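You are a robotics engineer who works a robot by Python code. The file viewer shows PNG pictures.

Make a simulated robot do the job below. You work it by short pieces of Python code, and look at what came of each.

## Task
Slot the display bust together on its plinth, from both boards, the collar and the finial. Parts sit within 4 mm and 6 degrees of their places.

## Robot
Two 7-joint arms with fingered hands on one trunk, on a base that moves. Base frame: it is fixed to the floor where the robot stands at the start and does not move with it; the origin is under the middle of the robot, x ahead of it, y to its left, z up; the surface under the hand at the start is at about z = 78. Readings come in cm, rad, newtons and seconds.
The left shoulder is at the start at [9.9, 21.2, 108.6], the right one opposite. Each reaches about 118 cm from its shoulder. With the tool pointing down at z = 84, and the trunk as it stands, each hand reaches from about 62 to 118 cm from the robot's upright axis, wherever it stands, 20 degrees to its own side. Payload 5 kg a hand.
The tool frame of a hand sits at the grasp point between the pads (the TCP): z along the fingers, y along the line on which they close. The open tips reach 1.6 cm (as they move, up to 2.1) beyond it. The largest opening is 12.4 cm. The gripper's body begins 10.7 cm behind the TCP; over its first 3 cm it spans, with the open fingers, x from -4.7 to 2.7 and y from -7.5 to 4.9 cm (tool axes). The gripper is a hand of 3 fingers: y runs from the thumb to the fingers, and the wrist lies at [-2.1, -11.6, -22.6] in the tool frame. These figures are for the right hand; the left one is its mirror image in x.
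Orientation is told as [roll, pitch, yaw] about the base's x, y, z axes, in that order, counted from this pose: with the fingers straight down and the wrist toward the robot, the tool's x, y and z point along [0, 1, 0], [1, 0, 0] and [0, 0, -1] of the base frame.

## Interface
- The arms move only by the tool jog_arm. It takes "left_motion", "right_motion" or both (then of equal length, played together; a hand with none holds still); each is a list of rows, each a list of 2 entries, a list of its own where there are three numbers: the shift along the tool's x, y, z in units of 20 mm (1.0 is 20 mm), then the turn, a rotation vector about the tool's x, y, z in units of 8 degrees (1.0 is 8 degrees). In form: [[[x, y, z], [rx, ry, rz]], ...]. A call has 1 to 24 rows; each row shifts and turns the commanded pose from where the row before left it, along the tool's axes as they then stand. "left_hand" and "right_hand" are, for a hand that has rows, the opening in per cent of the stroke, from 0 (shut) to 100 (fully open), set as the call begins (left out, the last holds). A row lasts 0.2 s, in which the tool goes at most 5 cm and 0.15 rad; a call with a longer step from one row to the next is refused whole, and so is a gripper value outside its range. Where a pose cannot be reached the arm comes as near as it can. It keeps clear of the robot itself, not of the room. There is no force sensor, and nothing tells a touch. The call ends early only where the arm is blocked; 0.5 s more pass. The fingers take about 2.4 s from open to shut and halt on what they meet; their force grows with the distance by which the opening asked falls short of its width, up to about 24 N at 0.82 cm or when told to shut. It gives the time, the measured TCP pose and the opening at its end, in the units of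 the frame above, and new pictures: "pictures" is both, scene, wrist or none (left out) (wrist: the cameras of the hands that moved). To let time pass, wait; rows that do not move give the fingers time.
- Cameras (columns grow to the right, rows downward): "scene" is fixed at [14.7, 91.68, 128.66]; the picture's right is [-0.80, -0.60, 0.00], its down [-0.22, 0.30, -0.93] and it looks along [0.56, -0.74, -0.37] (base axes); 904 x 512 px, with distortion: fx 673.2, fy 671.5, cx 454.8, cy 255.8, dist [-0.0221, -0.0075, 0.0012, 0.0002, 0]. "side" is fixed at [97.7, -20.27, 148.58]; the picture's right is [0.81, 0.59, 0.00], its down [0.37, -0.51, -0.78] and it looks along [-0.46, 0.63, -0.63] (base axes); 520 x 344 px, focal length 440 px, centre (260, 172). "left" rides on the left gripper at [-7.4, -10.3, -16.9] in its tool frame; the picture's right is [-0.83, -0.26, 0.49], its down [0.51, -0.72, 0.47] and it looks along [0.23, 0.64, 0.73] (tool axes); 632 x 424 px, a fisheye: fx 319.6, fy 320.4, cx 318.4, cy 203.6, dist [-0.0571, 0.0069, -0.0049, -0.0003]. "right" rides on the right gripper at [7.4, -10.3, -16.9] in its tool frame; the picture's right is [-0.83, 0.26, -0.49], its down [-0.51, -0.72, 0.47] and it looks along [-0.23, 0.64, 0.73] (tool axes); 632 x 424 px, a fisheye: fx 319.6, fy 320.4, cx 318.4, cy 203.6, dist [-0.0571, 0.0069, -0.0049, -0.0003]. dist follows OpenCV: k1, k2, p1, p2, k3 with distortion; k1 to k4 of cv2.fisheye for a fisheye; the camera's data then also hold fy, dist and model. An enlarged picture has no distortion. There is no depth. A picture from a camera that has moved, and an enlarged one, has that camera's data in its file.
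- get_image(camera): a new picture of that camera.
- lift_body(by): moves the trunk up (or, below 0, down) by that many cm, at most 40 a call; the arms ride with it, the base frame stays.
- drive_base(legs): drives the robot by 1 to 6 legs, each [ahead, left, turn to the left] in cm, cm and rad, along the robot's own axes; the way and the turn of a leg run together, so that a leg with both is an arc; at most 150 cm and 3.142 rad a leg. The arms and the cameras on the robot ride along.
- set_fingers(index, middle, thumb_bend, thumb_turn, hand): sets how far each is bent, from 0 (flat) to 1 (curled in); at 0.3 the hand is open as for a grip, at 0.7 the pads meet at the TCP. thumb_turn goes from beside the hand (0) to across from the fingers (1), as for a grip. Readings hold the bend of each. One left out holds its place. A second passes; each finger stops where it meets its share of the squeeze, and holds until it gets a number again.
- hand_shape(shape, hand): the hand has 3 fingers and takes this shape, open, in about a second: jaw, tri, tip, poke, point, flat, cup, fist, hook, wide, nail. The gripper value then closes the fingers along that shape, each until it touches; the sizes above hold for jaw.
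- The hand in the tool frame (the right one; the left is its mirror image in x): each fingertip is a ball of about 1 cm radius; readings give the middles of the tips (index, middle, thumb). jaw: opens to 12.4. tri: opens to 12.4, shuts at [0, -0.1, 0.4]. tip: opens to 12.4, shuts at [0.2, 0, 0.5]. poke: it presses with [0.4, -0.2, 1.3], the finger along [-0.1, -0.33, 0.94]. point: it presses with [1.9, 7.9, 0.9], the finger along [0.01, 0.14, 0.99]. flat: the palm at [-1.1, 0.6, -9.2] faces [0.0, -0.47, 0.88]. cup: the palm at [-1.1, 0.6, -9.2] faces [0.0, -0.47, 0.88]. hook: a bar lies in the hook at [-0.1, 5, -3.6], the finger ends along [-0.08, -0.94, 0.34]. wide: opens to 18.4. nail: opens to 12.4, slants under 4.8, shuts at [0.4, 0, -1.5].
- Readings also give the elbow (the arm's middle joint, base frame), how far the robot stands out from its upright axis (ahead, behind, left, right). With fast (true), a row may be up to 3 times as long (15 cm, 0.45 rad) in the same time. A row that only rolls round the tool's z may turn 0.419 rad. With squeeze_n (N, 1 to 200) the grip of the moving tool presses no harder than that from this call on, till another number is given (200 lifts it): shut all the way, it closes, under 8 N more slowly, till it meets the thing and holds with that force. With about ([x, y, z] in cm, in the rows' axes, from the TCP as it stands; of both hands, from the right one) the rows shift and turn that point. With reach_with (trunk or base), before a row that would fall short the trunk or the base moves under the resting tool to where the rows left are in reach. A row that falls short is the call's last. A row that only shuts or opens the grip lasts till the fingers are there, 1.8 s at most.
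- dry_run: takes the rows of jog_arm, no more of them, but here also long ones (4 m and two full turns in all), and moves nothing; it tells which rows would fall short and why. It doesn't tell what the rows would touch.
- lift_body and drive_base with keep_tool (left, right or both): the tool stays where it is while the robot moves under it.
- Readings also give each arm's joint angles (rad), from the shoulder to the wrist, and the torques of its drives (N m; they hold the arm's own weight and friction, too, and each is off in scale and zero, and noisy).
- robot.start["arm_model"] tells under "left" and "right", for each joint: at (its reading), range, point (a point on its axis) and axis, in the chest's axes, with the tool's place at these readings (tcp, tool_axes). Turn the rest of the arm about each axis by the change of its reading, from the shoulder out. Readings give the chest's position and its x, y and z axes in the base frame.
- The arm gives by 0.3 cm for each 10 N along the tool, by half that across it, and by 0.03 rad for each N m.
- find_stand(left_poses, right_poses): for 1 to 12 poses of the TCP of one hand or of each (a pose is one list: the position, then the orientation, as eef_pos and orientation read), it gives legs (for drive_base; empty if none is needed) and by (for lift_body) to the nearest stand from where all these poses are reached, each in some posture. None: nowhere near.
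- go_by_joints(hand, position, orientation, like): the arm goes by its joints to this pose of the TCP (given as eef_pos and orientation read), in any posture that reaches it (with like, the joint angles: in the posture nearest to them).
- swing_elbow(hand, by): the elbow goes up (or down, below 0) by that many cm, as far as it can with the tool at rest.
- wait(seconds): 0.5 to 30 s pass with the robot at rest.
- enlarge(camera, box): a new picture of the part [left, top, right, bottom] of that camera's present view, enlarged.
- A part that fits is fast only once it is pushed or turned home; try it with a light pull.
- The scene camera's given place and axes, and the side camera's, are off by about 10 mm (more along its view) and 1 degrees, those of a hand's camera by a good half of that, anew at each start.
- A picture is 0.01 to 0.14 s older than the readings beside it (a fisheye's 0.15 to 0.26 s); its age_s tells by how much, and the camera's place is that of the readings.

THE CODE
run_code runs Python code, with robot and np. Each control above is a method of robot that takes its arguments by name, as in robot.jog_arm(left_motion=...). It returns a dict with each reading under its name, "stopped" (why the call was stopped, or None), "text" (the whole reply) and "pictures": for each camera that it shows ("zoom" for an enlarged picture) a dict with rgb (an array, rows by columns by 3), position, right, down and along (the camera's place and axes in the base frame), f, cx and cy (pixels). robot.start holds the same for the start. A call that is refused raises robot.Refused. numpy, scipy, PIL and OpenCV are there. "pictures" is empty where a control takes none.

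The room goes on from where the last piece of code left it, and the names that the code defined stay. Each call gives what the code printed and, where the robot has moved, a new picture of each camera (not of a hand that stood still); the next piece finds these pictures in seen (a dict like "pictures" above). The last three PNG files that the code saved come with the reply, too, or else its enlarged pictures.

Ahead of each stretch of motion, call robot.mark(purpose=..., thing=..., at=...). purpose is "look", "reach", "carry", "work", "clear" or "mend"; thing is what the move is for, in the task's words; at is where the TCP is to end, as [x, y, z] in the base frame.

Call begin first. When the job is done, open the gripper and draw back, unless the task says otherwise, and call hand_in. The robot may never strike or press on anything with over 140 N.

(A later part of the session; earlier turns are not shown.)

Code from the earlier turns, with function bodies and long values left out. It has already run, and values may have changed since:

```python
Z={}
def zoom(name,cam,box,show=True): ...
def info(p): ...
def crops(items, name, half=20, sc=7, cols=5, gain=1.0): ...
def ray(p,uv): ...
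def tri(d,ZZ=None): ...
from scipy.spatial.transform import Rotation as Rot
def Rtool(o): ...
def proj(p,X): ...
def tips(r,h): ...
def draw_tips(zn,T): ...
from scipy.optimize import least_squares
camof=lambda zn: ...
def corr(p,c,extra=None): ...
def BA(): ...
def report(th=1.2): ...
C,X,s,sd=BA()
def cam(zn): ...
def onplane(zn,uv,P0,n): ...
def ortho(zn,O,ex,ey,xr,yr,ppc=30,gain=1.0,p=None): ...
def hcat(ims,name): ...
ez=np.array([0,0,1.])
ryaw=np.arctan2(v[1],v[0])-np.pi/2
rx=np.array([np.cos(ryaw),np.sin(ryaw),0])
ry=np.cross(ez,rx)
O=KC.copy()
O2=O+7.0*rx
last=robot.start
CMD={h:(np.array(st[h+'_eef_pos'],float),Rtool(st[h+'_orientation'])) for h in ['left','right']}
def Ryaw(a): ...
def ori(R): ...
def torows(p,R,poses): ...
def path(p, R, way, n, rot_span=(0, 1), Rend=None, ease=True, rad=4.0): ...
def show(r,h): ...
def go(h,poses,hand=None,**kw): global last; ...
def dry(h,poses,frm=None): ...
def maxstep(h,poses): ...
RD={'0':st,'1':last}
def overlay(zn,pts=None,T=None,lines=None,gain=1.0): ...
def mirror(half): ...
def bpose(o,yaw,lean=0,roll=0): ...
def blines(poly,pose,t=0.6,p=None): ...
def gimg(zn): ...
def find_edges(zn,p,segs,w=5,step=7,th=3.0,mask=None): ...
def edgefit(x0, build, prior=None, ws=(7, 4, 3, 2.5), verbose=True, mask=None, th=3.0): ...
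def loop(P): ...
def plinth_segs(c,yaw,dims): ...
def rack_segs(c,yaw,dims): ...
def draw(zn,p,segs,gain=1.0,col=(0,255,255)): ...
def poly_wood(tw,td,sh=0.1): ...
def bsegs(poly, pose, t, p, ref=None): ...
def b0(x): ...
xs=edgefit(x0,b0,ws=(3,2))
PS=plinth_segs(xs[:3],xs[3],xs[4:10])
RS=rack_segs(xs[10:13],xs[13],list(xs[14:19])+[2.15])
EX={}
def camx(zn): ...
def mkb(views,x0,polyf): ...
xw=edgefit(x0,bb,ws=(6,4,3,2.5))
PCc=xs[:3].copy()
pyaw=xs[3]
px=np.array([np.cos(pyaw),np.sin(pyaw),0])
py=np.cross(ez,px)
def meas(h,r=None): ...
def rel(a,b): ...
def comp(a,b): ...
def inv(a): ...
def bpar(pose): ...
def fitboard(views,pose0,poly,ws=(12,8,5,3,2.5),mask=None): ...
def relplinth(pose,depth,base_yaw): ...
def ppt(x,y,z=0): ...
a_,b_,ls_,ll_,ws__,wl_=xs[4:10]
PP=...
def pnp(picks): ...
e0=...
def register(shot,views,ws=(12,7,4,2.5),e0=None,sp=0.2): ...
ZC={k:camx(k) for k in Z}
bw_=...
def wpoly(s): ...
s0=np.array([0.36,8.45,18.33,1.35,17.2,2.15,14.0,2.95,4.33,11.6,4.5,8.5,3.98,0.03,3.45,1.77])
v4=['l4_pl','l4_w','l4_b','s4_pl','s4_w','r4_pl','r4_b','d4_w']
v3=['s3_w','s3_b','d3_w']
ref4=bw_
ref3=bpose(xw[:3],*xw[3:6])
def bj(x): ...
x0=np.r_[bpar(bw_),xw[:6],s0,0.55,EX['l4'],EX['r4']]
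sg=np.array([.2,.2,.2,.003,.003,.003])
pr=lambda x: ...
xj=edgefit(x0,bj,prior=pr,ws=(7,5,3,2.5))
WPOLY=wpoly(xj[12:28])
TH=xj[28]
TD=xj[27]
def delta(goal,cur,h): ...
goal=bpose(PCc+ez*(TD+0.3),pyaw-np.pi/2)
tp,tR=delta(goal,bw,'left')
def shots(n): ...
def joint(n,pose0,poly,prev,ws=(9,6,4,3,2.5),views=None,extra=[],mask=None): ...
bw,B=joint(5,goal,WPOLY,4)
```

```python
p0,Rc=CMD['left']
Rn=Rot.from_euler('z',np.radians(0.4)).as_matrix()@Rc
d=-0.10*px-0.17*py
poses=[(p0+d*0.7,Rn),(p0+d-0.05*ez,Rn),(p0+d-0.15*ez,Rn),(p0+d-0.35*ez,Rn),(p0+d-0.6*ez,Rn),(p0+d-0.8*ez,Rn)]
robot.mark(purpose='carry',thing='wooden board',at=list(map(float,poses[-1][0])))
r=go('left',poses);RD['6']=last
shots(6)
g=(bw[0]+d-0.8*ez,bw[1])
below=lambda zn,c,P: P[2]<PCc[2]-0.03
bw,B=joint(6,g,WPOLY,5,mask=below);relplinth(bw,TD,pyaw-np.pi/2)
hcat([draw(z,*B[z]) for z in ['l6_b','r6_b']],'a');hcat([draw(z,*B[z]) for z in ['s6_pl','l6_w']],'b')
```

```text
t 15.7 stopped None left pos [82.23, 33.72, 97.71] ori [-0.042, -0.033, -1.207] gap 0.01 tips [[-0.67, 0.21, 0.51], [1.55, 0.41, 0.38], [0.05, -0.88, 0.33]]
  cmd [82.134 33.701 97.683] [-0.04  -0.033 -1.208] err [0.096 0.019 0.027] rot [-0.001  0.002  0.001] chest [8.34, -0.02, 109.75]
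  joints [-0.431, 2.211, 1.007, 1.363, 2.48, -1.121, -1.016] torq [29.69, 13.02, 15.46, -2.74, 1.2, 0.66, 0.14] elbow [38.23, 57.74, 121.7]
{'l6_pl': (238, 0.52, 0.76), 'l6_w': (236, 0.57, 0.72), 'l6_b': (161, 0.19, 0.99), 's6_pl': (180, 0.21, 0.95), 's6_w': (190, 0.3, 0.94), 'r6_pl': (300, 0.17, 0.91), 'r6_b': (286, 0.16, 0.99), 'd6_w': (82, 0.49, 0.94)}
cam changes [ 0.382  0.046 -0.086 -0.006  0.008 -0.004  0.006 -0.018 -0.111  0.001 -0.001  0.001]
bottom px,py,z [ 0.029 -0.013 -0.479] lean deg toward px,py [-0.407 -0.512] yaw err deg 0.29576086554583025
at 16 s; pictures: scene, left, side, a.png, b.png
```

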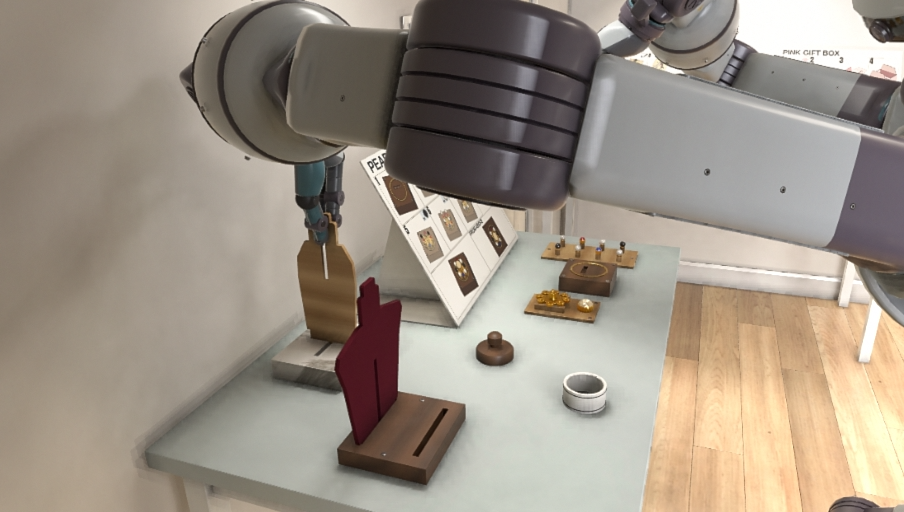

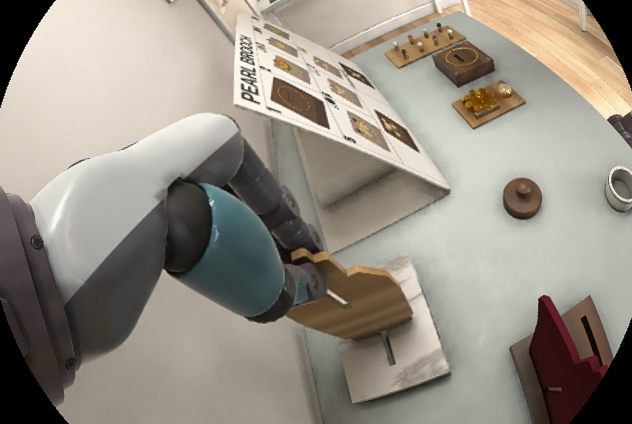

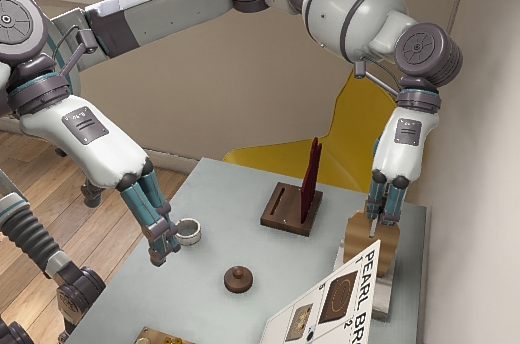

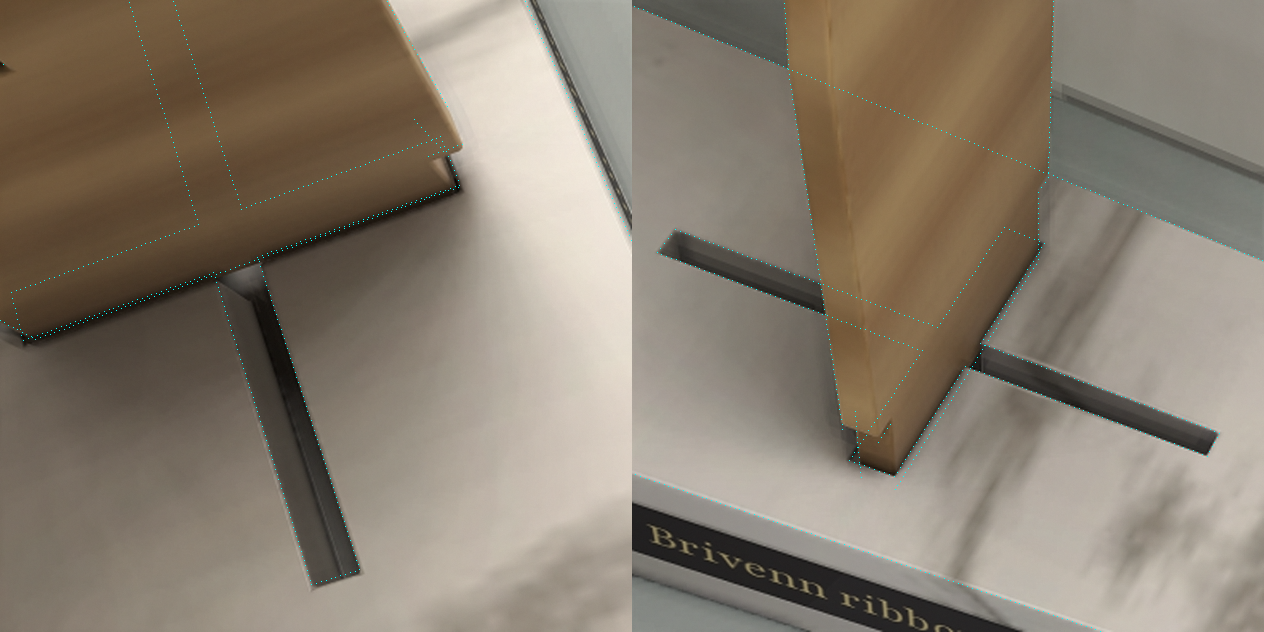

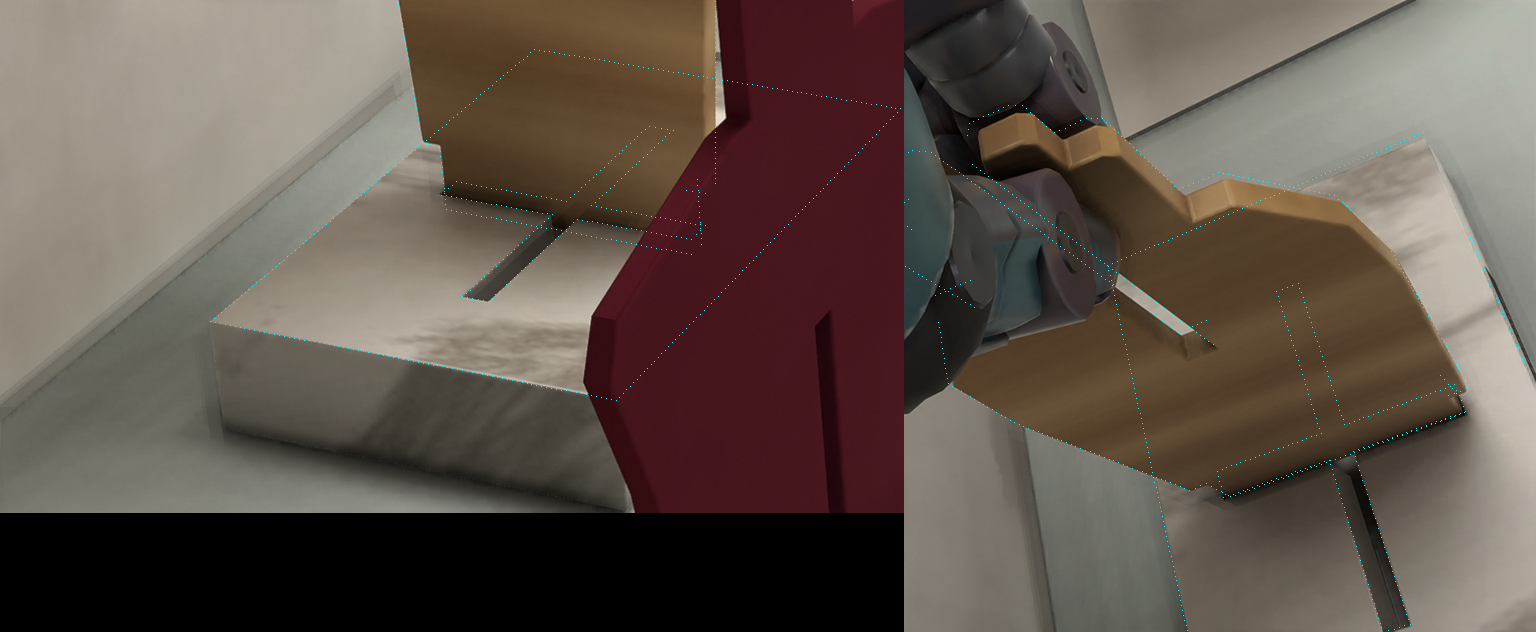

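```python
p0,Rc=CMD['left']
tp=p0+0.08*px+0.14*py-1.48*ez
robot.mark(purpose='carry',thing='wooden board',at=list(map(float,tp)))
r=go('left',path(p0,Rc,[tp],6));RD['7']=last
shots(7)
g=bpose(PCc,pyaw-np.pi/2)
EX['l6']=EX['l5'].copy()
bw,B=joint(7,g,WPOLY,6,mask=below,views=['s7_pl','s7_w','r7_pl','r7_b','d7_w']);relplinth(bw,TD,pyaw-np.pi/2)
hcat([overlay('l7_b'),draw('r7_b',*B['r7_b'])],'a');hcat([draw(z,*B[z]) for z in ['s7_pl']],'b')
```

```text
t 17.3 stopped None left pos [82.33, 33.88, 96.48] ori [-0.044, -0.033, -1.206] gap 0.01 tips [[-0.79, 0.22, 0.52], [1.64, 0.5, 0.25], [-0.04, -0.98, 0.17]]
  cmd [82.17  33.859 96.203] [-0.04  -0.033 -1.208] err [0.16  0.021 0.277] rot [-0.001  0.004  0.002] chest [8.32, -0.03, 109.75]
  joints [-0.449, 2.21, 1.005, 1.363, 2.48, -1.107, -1.028] torq [27.74, 12.16, 13.66, -2.11, 0.72, 0.2, 0.13] elbow [38.16, 57.97, 121.43]
{'s7_pl': (171, 0.16, 0.95), 's7_w': (178, 0.27, 0.94), 'r7_pl': (297, 0.18, 0.93), 'r7_b': (284, 0.14, 0.99), 'd7_w': (79, 0.22, 0.97)}
cam changes [ 0.     0.     0.     0.     0.     0.    -0.011 -0.037  0.033  0.     0.     0.   ]
bottom px,py,z [ 0.005  0.041 -1.782] lean deg toward px,py [ 0.161 -0.407] yaw err deg 0.22498841068944347
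at 17 s; pictures: scene, left, side, a.png, b.png
```

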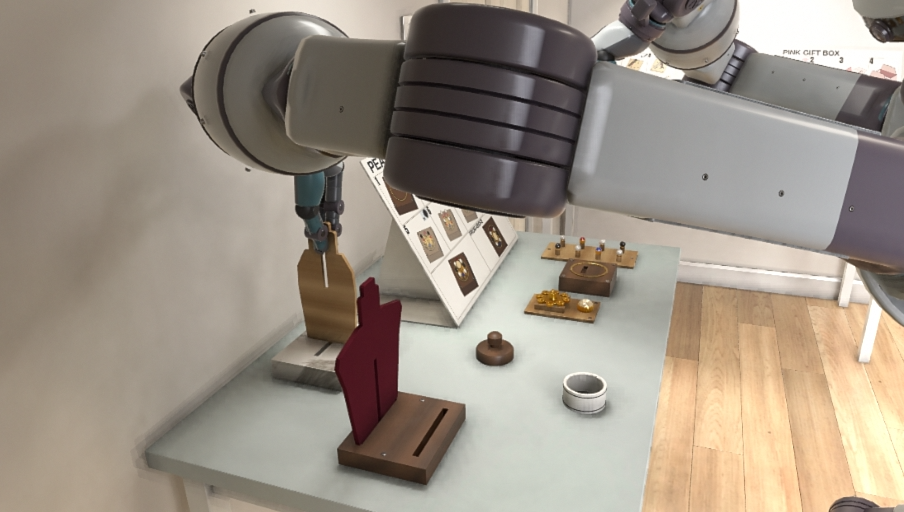

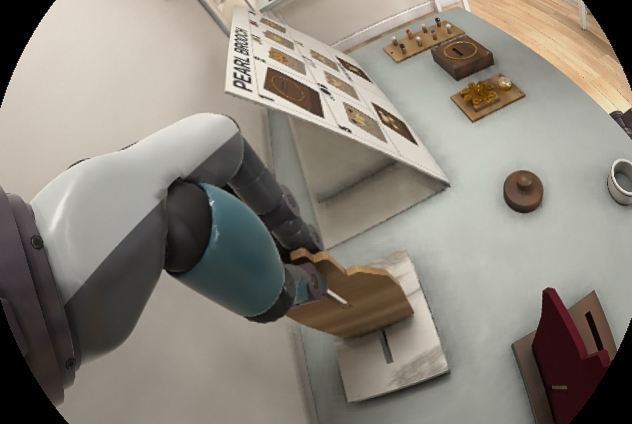

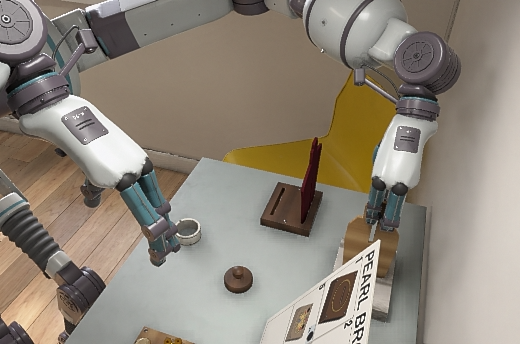

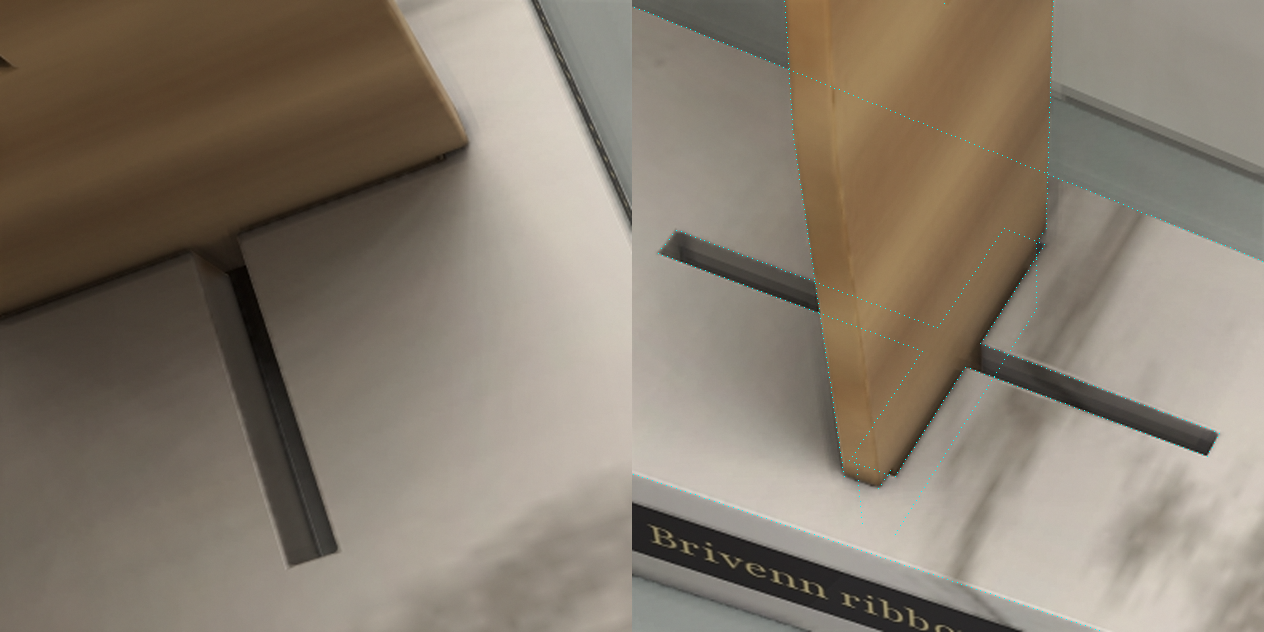

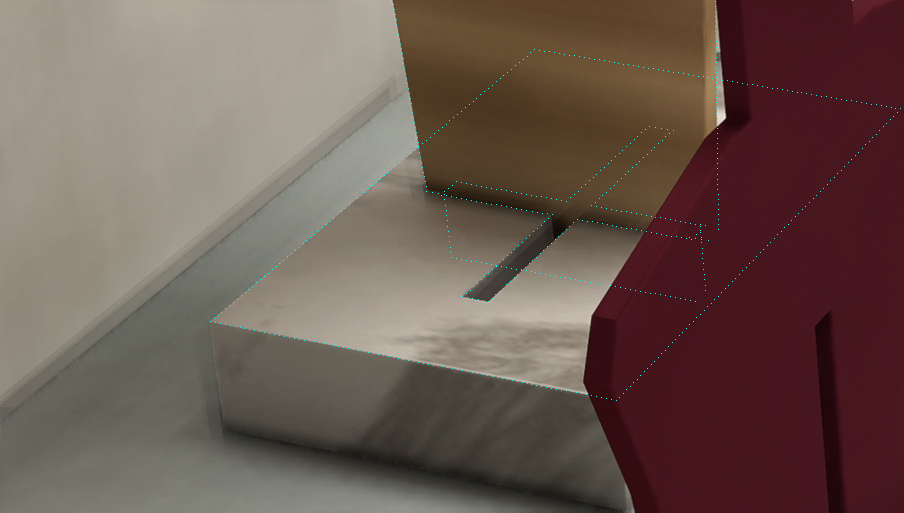

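```python
def rpoly(s):
    sl,hs,ht,ut,hn,un,hsh,u1,u2,h2,u3,h3,u5,h5,u4,h4,tw,td=s
    return mirror([(ut-0.17,ht),(ut,ht-0.15),(ut,hn),(un-0.2,hn),(un,hn-0.2),(un,hsh),(u1,hsh),(u2,h2),(u3,h3),(u5,h5),(u4,h4),(tw,h4),(tw,-td),(sl+0.2,-td),(sl,-td+0.25),(sl,hs)])
r0=np.array([0.34,8.42,18.29,1.39,17.12,2.17,13.93,2.95,7.35,12.6,7.85,11.55,6.7,8.45,5.05,0.03,4.46,1.756])
zoom('s7_red','scene',[325,270,415,450],False);zoom('d7_red','side',[285,130,335,228],False);zoom('r7_red','right',[0,60,70,185],False)
vr=['l_bd','s_bt','s_bb','d_top','d_rk','s7_red','d7_red','r7_red']
ZC={k:camx(k) for k in Z}
ref=bpose(O2+0.1*ry*0,ryaw,0.003)
def br(x): return {z:(ZC[z],bsegs(rpoly(x[6:24]),bpose(x[:3],*x[3:6]),x[24],ZC[z],ref)) for z in vr}
xr=edgefit(np.r_[bpar(ref),r0,0.54],br,prior=lambda x:np.r_[(x[6:24]-r0)/0.08,(x[8]-18.29)/0.005],ws=(8,5,3,2.5),mask=lambda zn,c,P:P[2]<80.45,th=2)
print(xr,np.degrees(xr[3:6]),(xr[:3]-O)@rx,(xr[:3]-O)@ry)
B=br(xr)
hcat([draw(z,*B[z],gain=1.4) for z in ['l_bd','r7_red']],'a');hcat([draw(z,*B[z],gain=1.4) for z in ['s7_red','d7_red']],'b')
```

```text
{'l_bd': (140, 0.51, 0.89), 's_bt': (163, 0.18, 1.0), 's_bb': (84, 0.07, 1.0), 'd_top': (76, 0.33, 0.97), 'd_rk': (69, 0.16, 1.0), 's7_red': (150, 0.1, 1.0), 'd7_red': (83, 0.4, 0.99), 'r7_red': (110, 0.46, 0.82)}
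[63.914 43.954 80.307  0.298  0.002 -0.     0.37   8.495 18.29   1.346 17.101  2.139 13.913  2.963  7.421 12.628  7.917 11.562  6.714  8.454  5.132
  0.015  4.46   1.756  0.567] [17.077  0.087 -0.01 ] 6.973096062873764 0.01488523734649791
at 17 s; pictures: a.png, b.png
```

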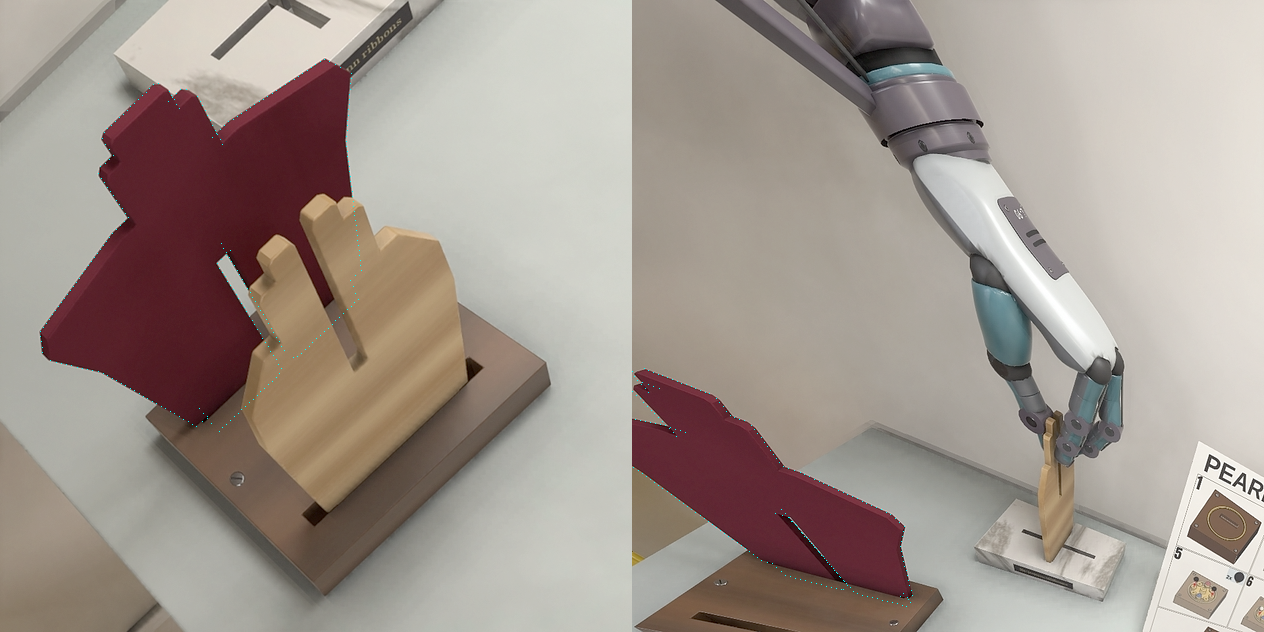

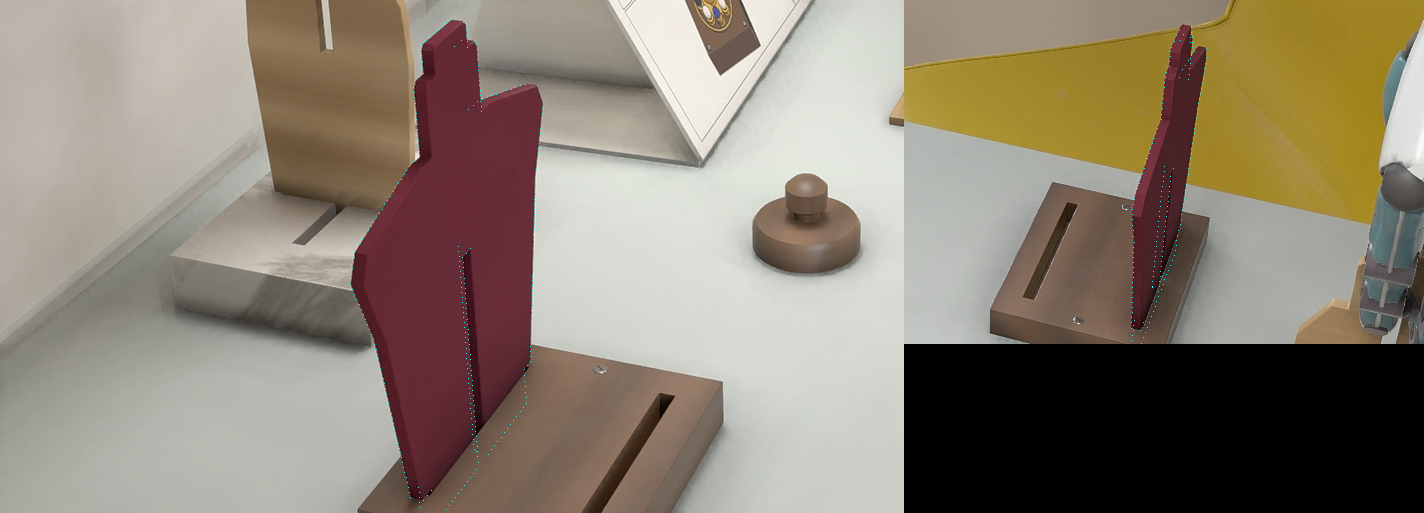

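```python
RPOLY=rpoly(xr[6:24]);red0=bpose(xr[:3],*xr[3:6])
p0,Rc=CMD['left']
Rr=Ryaw(xr[3])
Gr=red0[0]+ry*3.2+rx*0.35+ez*12.6
up1=p0+ez*6.8
poses=[(p0+ez*0.15,Rc),(p0+ez*0.25,Rc),(p0+ez*0.3,Rc)]+path(p0+ez*0.3,Rc,[up1],5)
robot.mark(purpose='clear',thing='wooden board',at=list(map(float,up1)))
r=go('left',poses,hand=32)
above=Gr.copy();above[2]=up1[2]+0.5
poses=path(*CMD['left'],[above,Gr],22,rot_span=(0.0,0.6),Rend=Rr,rad=3.5)
print(maxstep('left',poses))
for q,Q in poses: print(np.round([(q-red0[0])@rx,(q-red0[0])@ry,q[2],np.degrees(ori(Q)[2])],1),end=' ')
```

```text
t 19.4 stopped None left pos [82.3, 33.97, 102.85] ori [-0.043, -0.033, -1.204] gap 3.99 tips [[-0.9, 2.96, 0.42], [1.42, 2.92, 0.53], [-0.02, -3.07, 0.35]]
  cmd [ 82.17   33.859 103.003] [-0.04  -0.033 -1.208] err [ 0.13   0.111 -0.153] rot [-0.001  0.003  0.004] chest [8.34, -0.02, 109.74]
  joints [-0.38, 2.229, 1.026, 1.323, 2.491, -1.194, -0.99] torq [30.6, 14.13, 14.75, -3.15, 1.18, 0.72, 0.17] elbow [38.08, 56.97, 123.44]
(np.float64(1.977586111811419), np.float64(0.15386876296217214))
[ 14.1 -14.5 103.  -66.7] [ 13.6 -13.9 103.  -63. ] [ 13.  -13.1 103.1 -58.2] [ 12.2 -12.1 103.1 -52.6] [ 11.3 -10.9 103.1 -46.2] [ 10.3  -9.7 103.1 -39.1] [  9.3  -8.3 103.2 -31.4] [  8.2  -6.9 103.2 -23.3] [  7.   -5.4 103.3 -14.8] [  5.8  -3.8 103.3  -6.1] [  4.6  -2.3 103.4   2.7] [  3.4  -0.7 103.4  11.5] [  2.2   0.8 103.4  17.1] [  1.1   2.3 102.9  17.1] [  0.5   3.1 101.4  17.1] [ 0.4  3.2 99.7 17.1] [ 0.4  3.2 98.1 17.1] [ 0.4  3.2 96.6 17.1] [ 0.4  3.2 95.4 17.1] [ 0.4  3.2 94.3 17.1] [ 0.4  3.2 93.5 17.1] [ 0.4  3.2 92.9 17.1]
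at 20 s; pictures: scene, left, side
```

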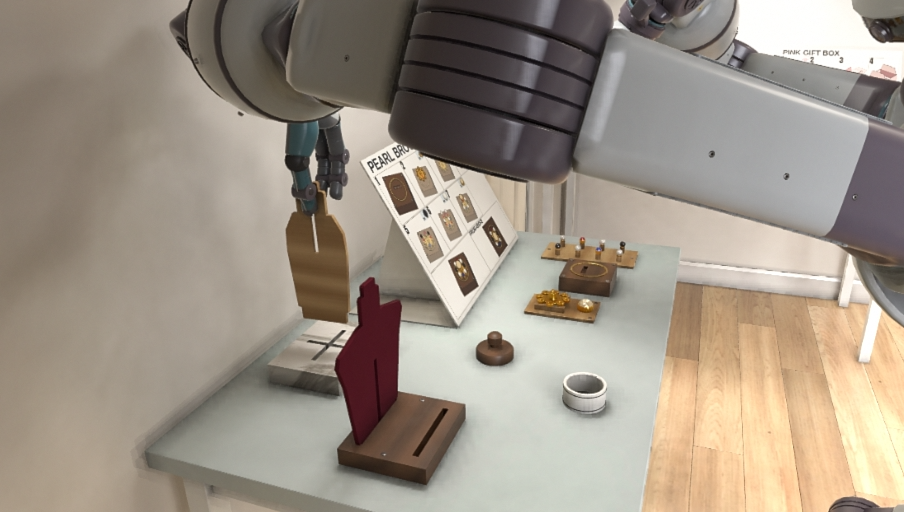

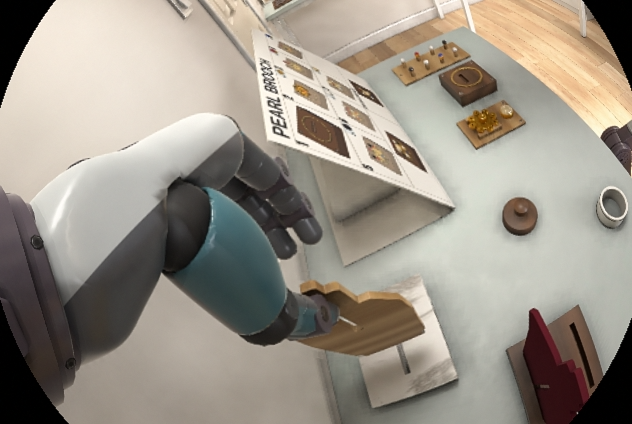

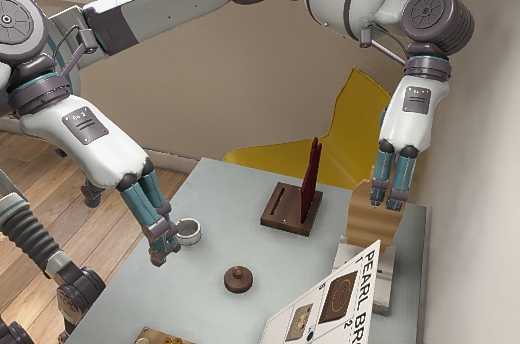

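```python
RD['8']=last
zoom('s8_h','scene',[275,150,360,240],False);zoom('s8_pl','scene',[258,300,362,400],False);zoom('s8_w','scene',[270,175,370,335],False)
zoom('l8_h','left',[270,265,370,365],False);zoom('l8_pl','left',[340,265,470,415],False);zoom('l8_w','left',[285,260,435,370],False)
zoom('r8_h','right',[100,10,160,80],False);zoom('r8_pl','right',[70,45,180,165],False);zoom('d8_h','side',[350,160,420,225],False)
hcat([overlay('s8_h',gain=1.4),overlay('l8_h',gain=1.3)],'a');hcat([overlay('r8_h',gain=1.2),overlay('d8_h',gain=1.2)],'b');hcat([draw('s8_pl',cam('s8_pl'),PS),draw('r8_pl',corr(Z['r8_pl'],C['right'],EX['r7']),PS)],'c')
```

```text
at 20 s; pictures: a.png, b.png, c.png
```

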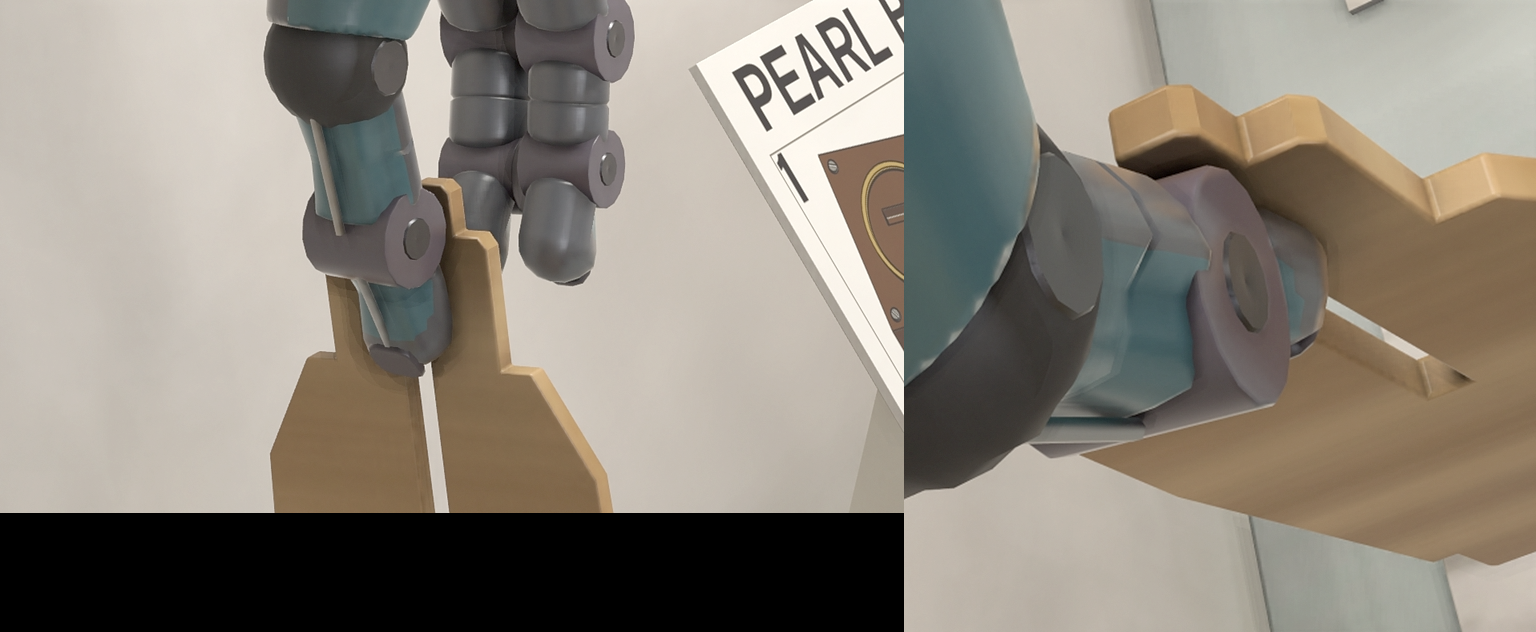

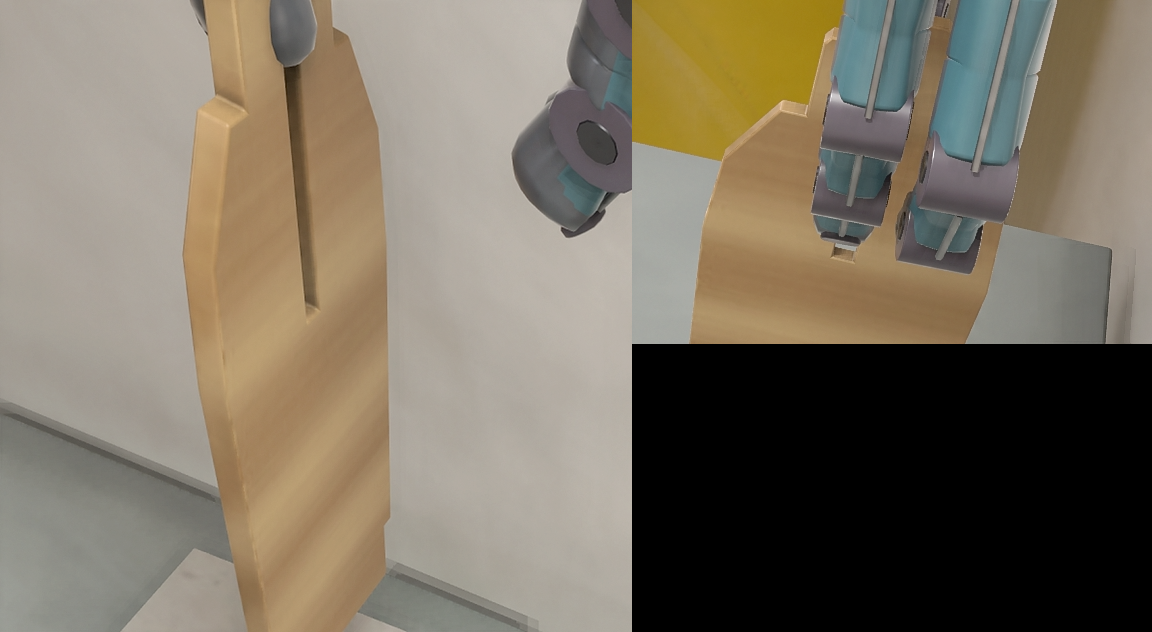

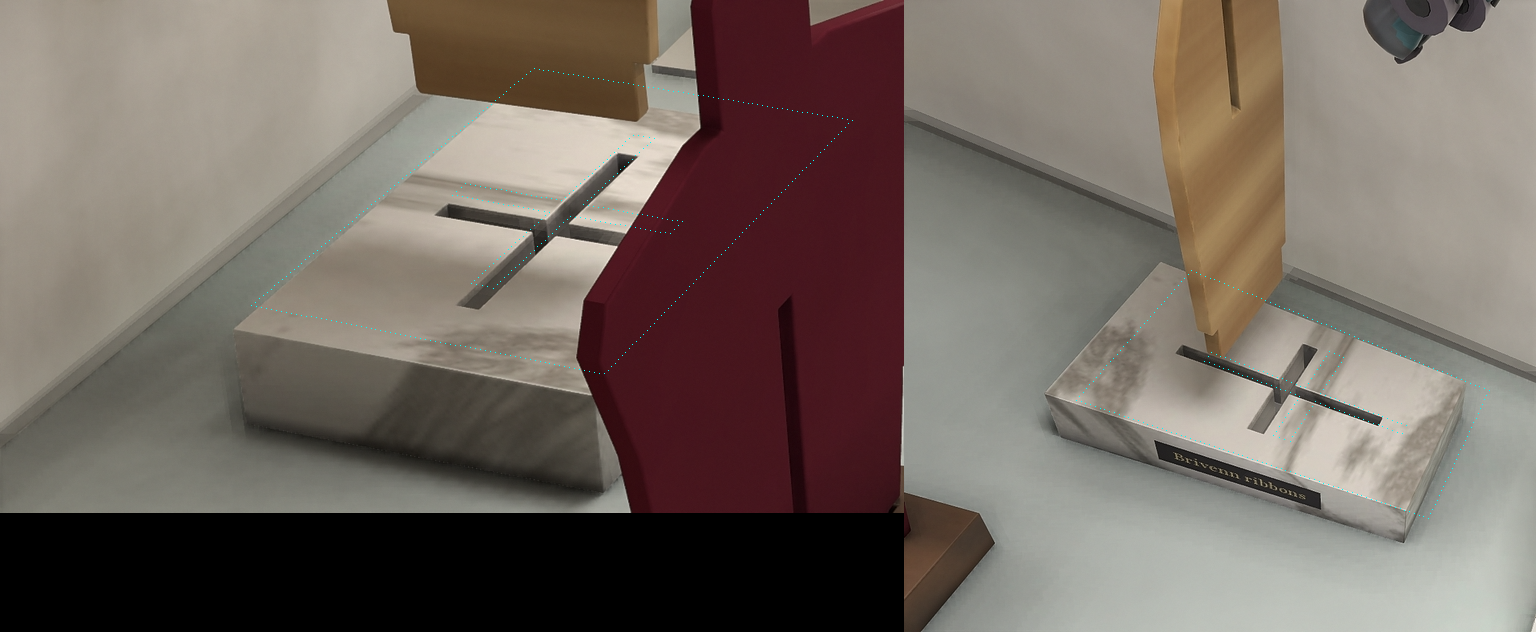

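```python
zoom('r8_t','right',[95,0,135,35],False);zoom('r8_rk','right',[15,135,70,222],False);zoom('s8_rk','scene',[325,375,475,490],False);zoom('l8_rk','left',[495,295,600,420],False)
register('r8',{'r8_rk':RS,'r8_pl':RS},ws=(6,4,2.5),e0=EX['r7'])
ZC={k:camx(k) for k in Z}
def onz(zn,uv,z): 
    o,r_=ray(ZC[zn],uv);return o+r_*(z-o[2])/r_[2]
zt=PCc[2]
A=onz('s8_pl',(233,330),zt);L1=onz('s8_pl',(457,306),zt);L3=onz('s8_pl',(618,153),zt);L2=onz('s8_pl',(479,309),zt);L4=onz('s8_pl',(637,156),zt)
c=(L1+L2+L3+L4)/4;v=(L1+L2-L3-L4);yw=np.arctan2(v[1],v[0])-np.pi/2;print(c,np.degrees(yw))
PL0=(PCc.copy(),pyaw)
def bp(x):
    S=plinth_segs(np.r_[x[:2],zt],x[2],xs[4:10])
    return {'s8_pl':(corr(Z['s8_pl'],C['scene'],EX['s4']),S),'r8_pl':(corr(Z['r8_pl'],C['right'],x[3:9]),S+RS),'r8_rk':(corr(Z['r8_rk'],C['right'],x[3:9]),RS)}
xp=edgefit(np.r_[c[:2],yw,EX['r7']],bp,prior=lambda x:(x[3:]-EX['r7'])/np.array([.08,.08,.08,.002,.002,.002]),ws=(6,4,2.5));print(xp,np.degrees(xp[2]),xp[:2]-PL0[0][:2])
def setplinth(c,yaw):
    global PCc,pyaw,px,py,PS,PP
    PCc=np.r_[c[:2],zt];pyaw=yaw;px=np.array([np.cos(pyaw),np.sin(pyaw),0]);py=np.cross(ez,px);PS=plinth_segs(PCc,pyaw,xs[4:10])
    a_,b_,ls_,ll_,ws__,wl_=xs[4:10]
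    PP={'PA':ppt(a_,b_),'PB':ppt(a_,-b_),'PC':ppt(-a_,-b_),'PD':ppt(-a_,b_),'L1':ppt(wl_,ll_),'L2':ppt(-wl_,ll_),'L3':ppt(wl_,-ll_),'L4':ppt(-wl_,-ll_),'S1':ppt(ls_,ws__),'S2':ppt(ls_,-ws__),'S3':ppt(-ls_,ws__),'S4':ppt(-ls_,-ws__)}
setplinth(xp[:2],xp[2]);EX['r8']=xp[3:9];EX['s8']=EX['s4']
ZC={k:camx(k) for k in Z}
print(tri({'s8_pl':(638,121),'r8_pl':(1211-904,352)},ZC))
print(tri({'s8_h':(505,371),'r8_h':(215,98)},ZC))
hcat([overlay('r8_t',gain=1.2),overlay('l8_w')],'a');hcat([overlay('s8_w'),overlay('l8_pl')],'b')
print(last['left_bend'],tips(last,'left'))
```

```text
{'r8_rk': (105, 0.12, 0.99), 'r8_pl': (22, 0.03, 1.0)}
r8 [-0.013 -0.026  0.041 -0.    -0.     0.   ] [-0.077 -0.421  0.339]
[81.255 35.567 81.08 ] 17.822522833782163
{'s8_pl': (194, 0.1, 0.99), 'r8_pl': (218, 0.12, 1.0), 'r8_rk': (105, 0.17, 1.0)}
[81.288 35.57   0.309 -0.16   0.216 -0.019 -0.004 -0.003 -0.001] 17.698430036309862 [-0.474  1.047]
(array([77.294, 35.612, 85.75 ]), [0.09, 0.09])
(array([ 78.68 ,  35.977, 101.346]), [0.01, 0.01])
[0.57, 0.57, 0.57, 1.0] [[ 82.509  30.868 102.567]
 [ 84.657  31.728 102.356]
 [ 81.171  36.811 102.4  ]]
at 20 s; pictures: a.png, b.png
```

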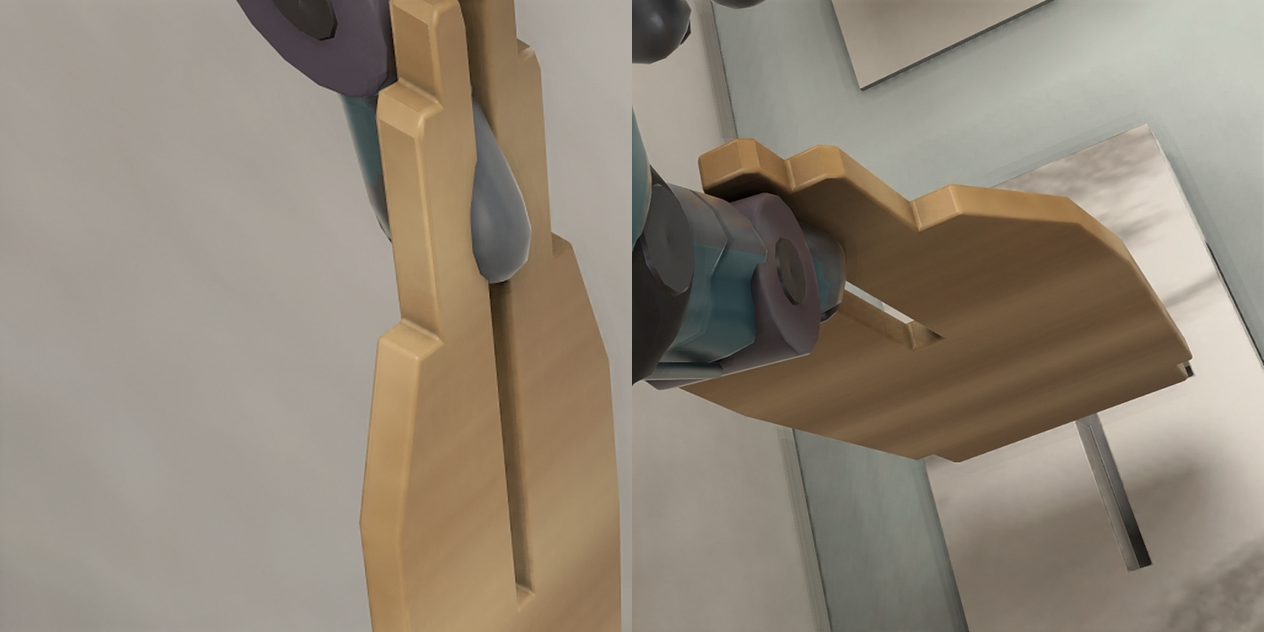

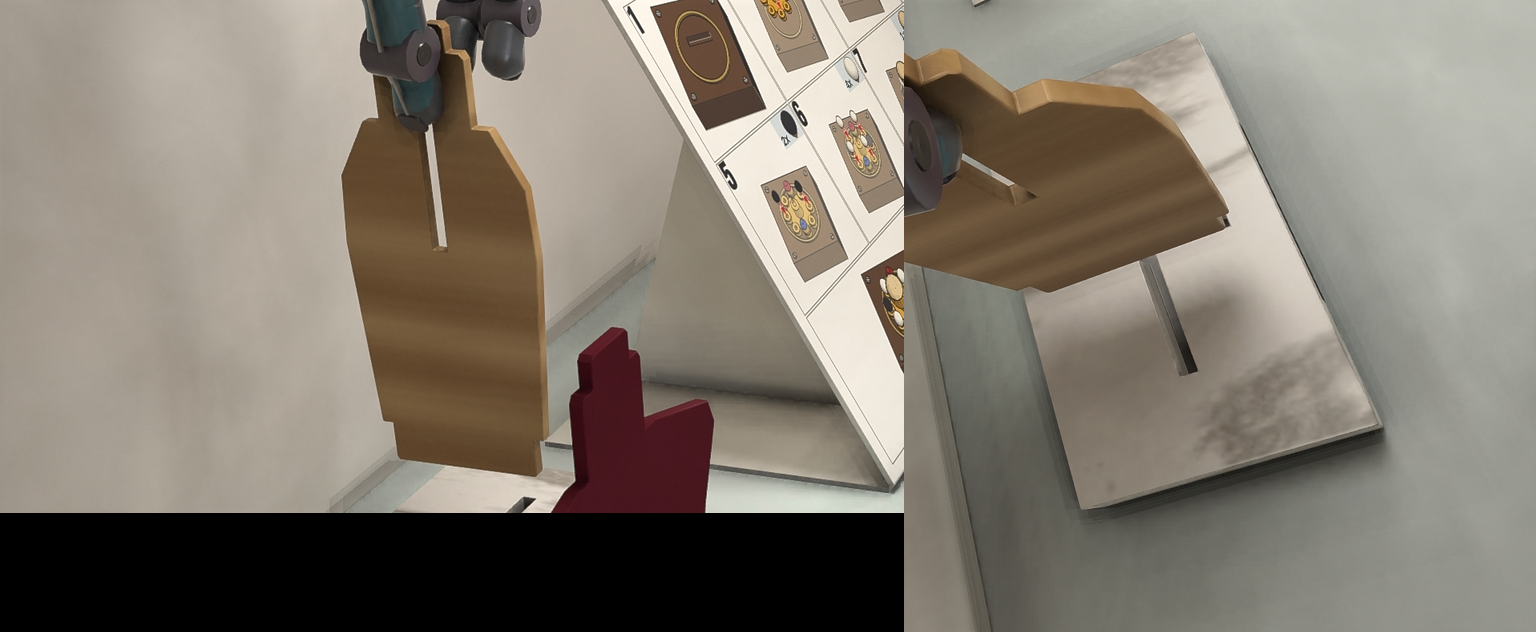

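```python
def initpose(picks,x0):
    def res(x):
        o,R=bpose(x[:3],*x[3:6]);return np.concatenate([proj(ZC[z],o+R@np.array(m))-uv for z,m,uv in picks])
    s=least_squares(res,x0);print(s.fun);return bpose(s.x[:3],*s.x[3:6])
# board frame at yaw -72 deg: n points to -py, u points to +px
x0=np.r_[80.6,36.6,87.5,pyaw-np.pi/2,0,0]
g=initpose([('s8_pl',(-.27,-3.45,-1.756),(638,121)),('s8_pl',(-.27,3.45,-1.756),(417,93)),('s8_w',(-.27,4.34,11.456),(342,175)),('s8_h',(-.27,-2.17,13.93),(505,371)),('r8_h',(-.27,-2.17,13.93),(215,98)),('r8_pl',(-.27,-3.45,-1.756),(1211-904,352))],x0)
def joint2(pose0,poly,views,E0,ws=(9,6,4,3,2.5),static=None,mask=None,th_=None,sg=(.1,.1,.1,.002,.002,.002),t=None):
    static=PS if static is None else static
    e0=np.r_[E0['l'],E0['r']];t=t or TH
    def b(x):
        p4=bpose(x[:3],*x[3:6]);E={'l':x[6:12],'r':x[12:18],'s':EX['s4']};out={}
        for z in views:
            p=corr(Z[z],C[camof(z)],E.get(z[0]));out[z]=(p,bsegs(poly,p4,t,cam(z),pose0)+(static if z[0]!='d' else []))
        return out
    sg=np.array(list(sg)*2)
    x=edgefit(np.r_[bpar(pose0),e0],b,prior=lambda x:(x[6:]-e0)/sg,ws=ws,mask=mask,th=th_ or 3.0)
    return bpose(x[:3],*x[3:6]),b(x),{'l':x[6:12],'r':x[12:18]}
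bw,B,E=joint2(g,WPOLY,['s8_pl','s8_w','s8_h','r8_pl','r8_h','r8_t','d8_h'],{'l':EX['l5'],'r':EX['r8']},ws=(6,4,3,2.5));relplinth(bw,TD,pyaw-np.pi/2)
print('thumb in board frame',bw[1].T@(tips(last,'left')[2]-bw[0]))
print('board in tool',rel(meas('left'),bw))
hcat([draw(z,*B[z]) for z in ['s8_w','r8_t']],'a')
```

```text
[ 0.856  0.641 -1.696 -1.41   0.015 -1.296 -1.095 -0.487 -0.043  0.371 -1.316  4.088]
{'s8_pl': (254, 0.12, 1.0), 's8_w': (215, 0.23, 0.93), 's8_h': (120, 0.73, 0.85), 'r8_pl': (318, 0.16, 1.0), 'r8_h': (227, 0.26, 0.99), 'r8_t': (209, 0.28, 0.99), 'd8_h': (82, 0.65, 0.62)}
bottom px,py,z [-0.477  1.076  4.555] lean deg toward px,py [ 1.48  -0.509] yaw err deg 0.1033514005002543
thumb in board frame [-0.29   0.31  15.021]
board in tool (array([-0.079, -3.449, 15.372]), array([[-0.054,  0.998, -0.018],
       [ 0.998,  0.055,  0.043],
       [ 0.044, -0.015, -0.999]]))
at 20 s; pictures: a.png
```

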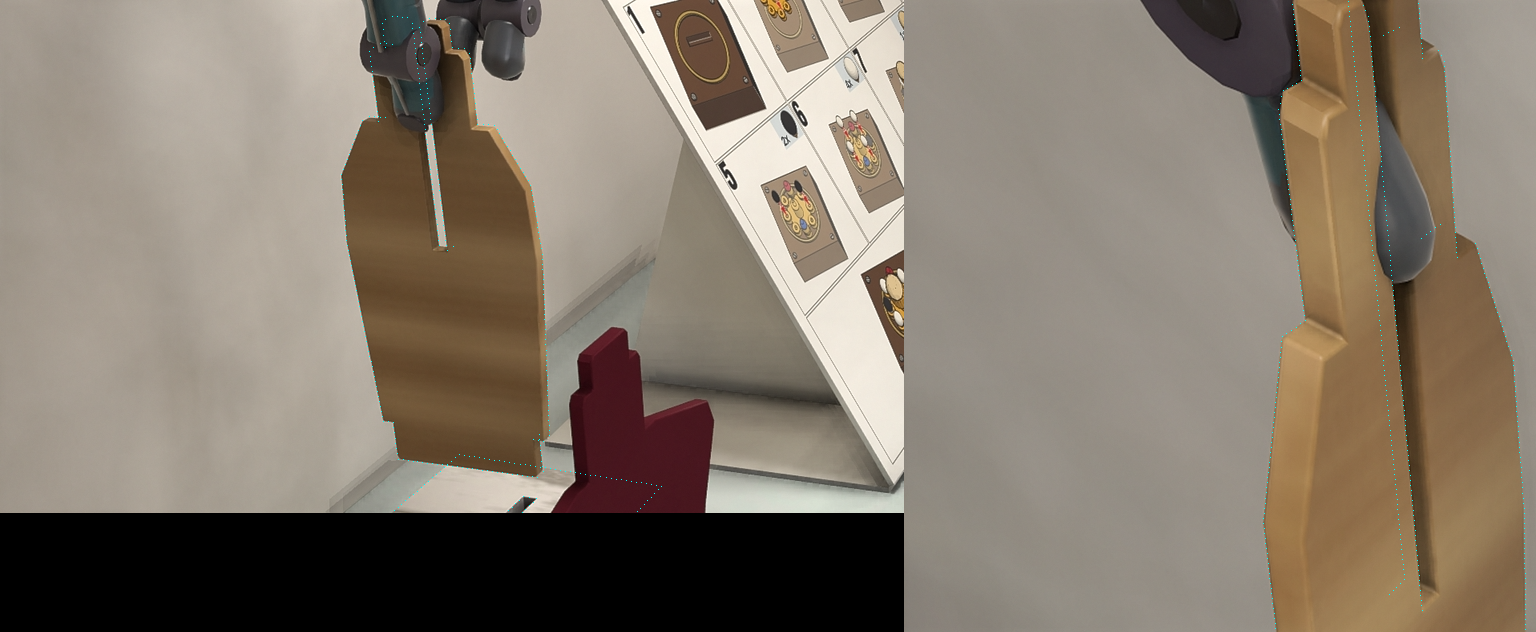

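```python
# keep the hanging lean across the thickness; correct the rest
x=bpar(bw)
Rg_=bpose([0,0,0],pyaw-np.pi/2,x[4],0)[1]
goal=(PCc+ez*0.4+Rg_[:,2]*TD,Rg_)
tp,tR=delta(goal,bw,'left');print(tp-CMD['left'][0],ori(tR))
mid=tp+ez*1.5
robot.mark(purpose='mend',thing='wooden board',at=list(map(float,tp)))
r=go('left',path(*CMD['left'],[mid,tp],9,Rend=tR,rot_span=(0,0.7),rad=1.0));RD['9']=last
def shots(n):
    zoom(f'l{n}_pl','left',[350,265,480,420],False);zoom(f'l{n}_b','left',[362,315,440,385],False)
    zoom(f's{n}_pl','scene',[258,305,358,395],False);zoom(f's{n}_w','scene',[275,195,375,350],False)
    zoom(f'r{n}_pl','right',[65,50,175,165],False);zoom(f'r{n}_b','right',[100,85,145,130],False);zoom(f'd{n}_w','side',[335,180,420,295],False)
shots(9)
bw,B,E=joint2(goal,WPOLY,['s9_pl','s9_w','r9_pl','r9_b'],E,ws=(9,6,4,3,2.5));relplinth(bw,TD,pyaw-np.pi/2)
hcat([overlay('l9_b'),draw('r9_b',*B['r9_b'])],'a');hcat([draw(z,*B[z]) for z in ['s9_pl','r9_pl']],'b')
```

```text
[ 0.349 -1.02  -4.14 ] [-0.014 -0.034 -1.211]
t 21.6 stopped None left pos [82.56, 32.93, 98.84] ori [-0.016, -0.034, -1.207] gap 3.9 tips [[-0.9, 2.96, 0.42], [1.42, 2.92, 0.53], [-0.02, -3.07, 0.35]]
  cmd [82.519 32.839 98.862] [-0.014 -0.034 -1.211] err [ 0.041  0.091 -0.022] rot [-0.     0.002  0.004] chest [8.34, -0.01, 109.75]
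  joints [-0.417, 2.218, 1.016, 1.377, 2.463, -1.103, -1.0] torq [30.14, 12.82, 15.6, -2.76, 1.16, 0.77, 0.19] elbow [37.97, 57.67, 122.56]
{'s9_pl': (210, 0.19, 0.94), 's9_w': (221, 0.33, 0.9), 'r9_pl': (318, 0.14, 0.9), 'r9_b': (284, 0.15, 0.98)}
bottom px,py,z [-0.033  0.278  0.463] lean deg toward px,py [-0.046 -1.23 ] yaw err deg 0.3184267384951192
at 22 s; pictures: scene, left, side, a.png, b.png
```

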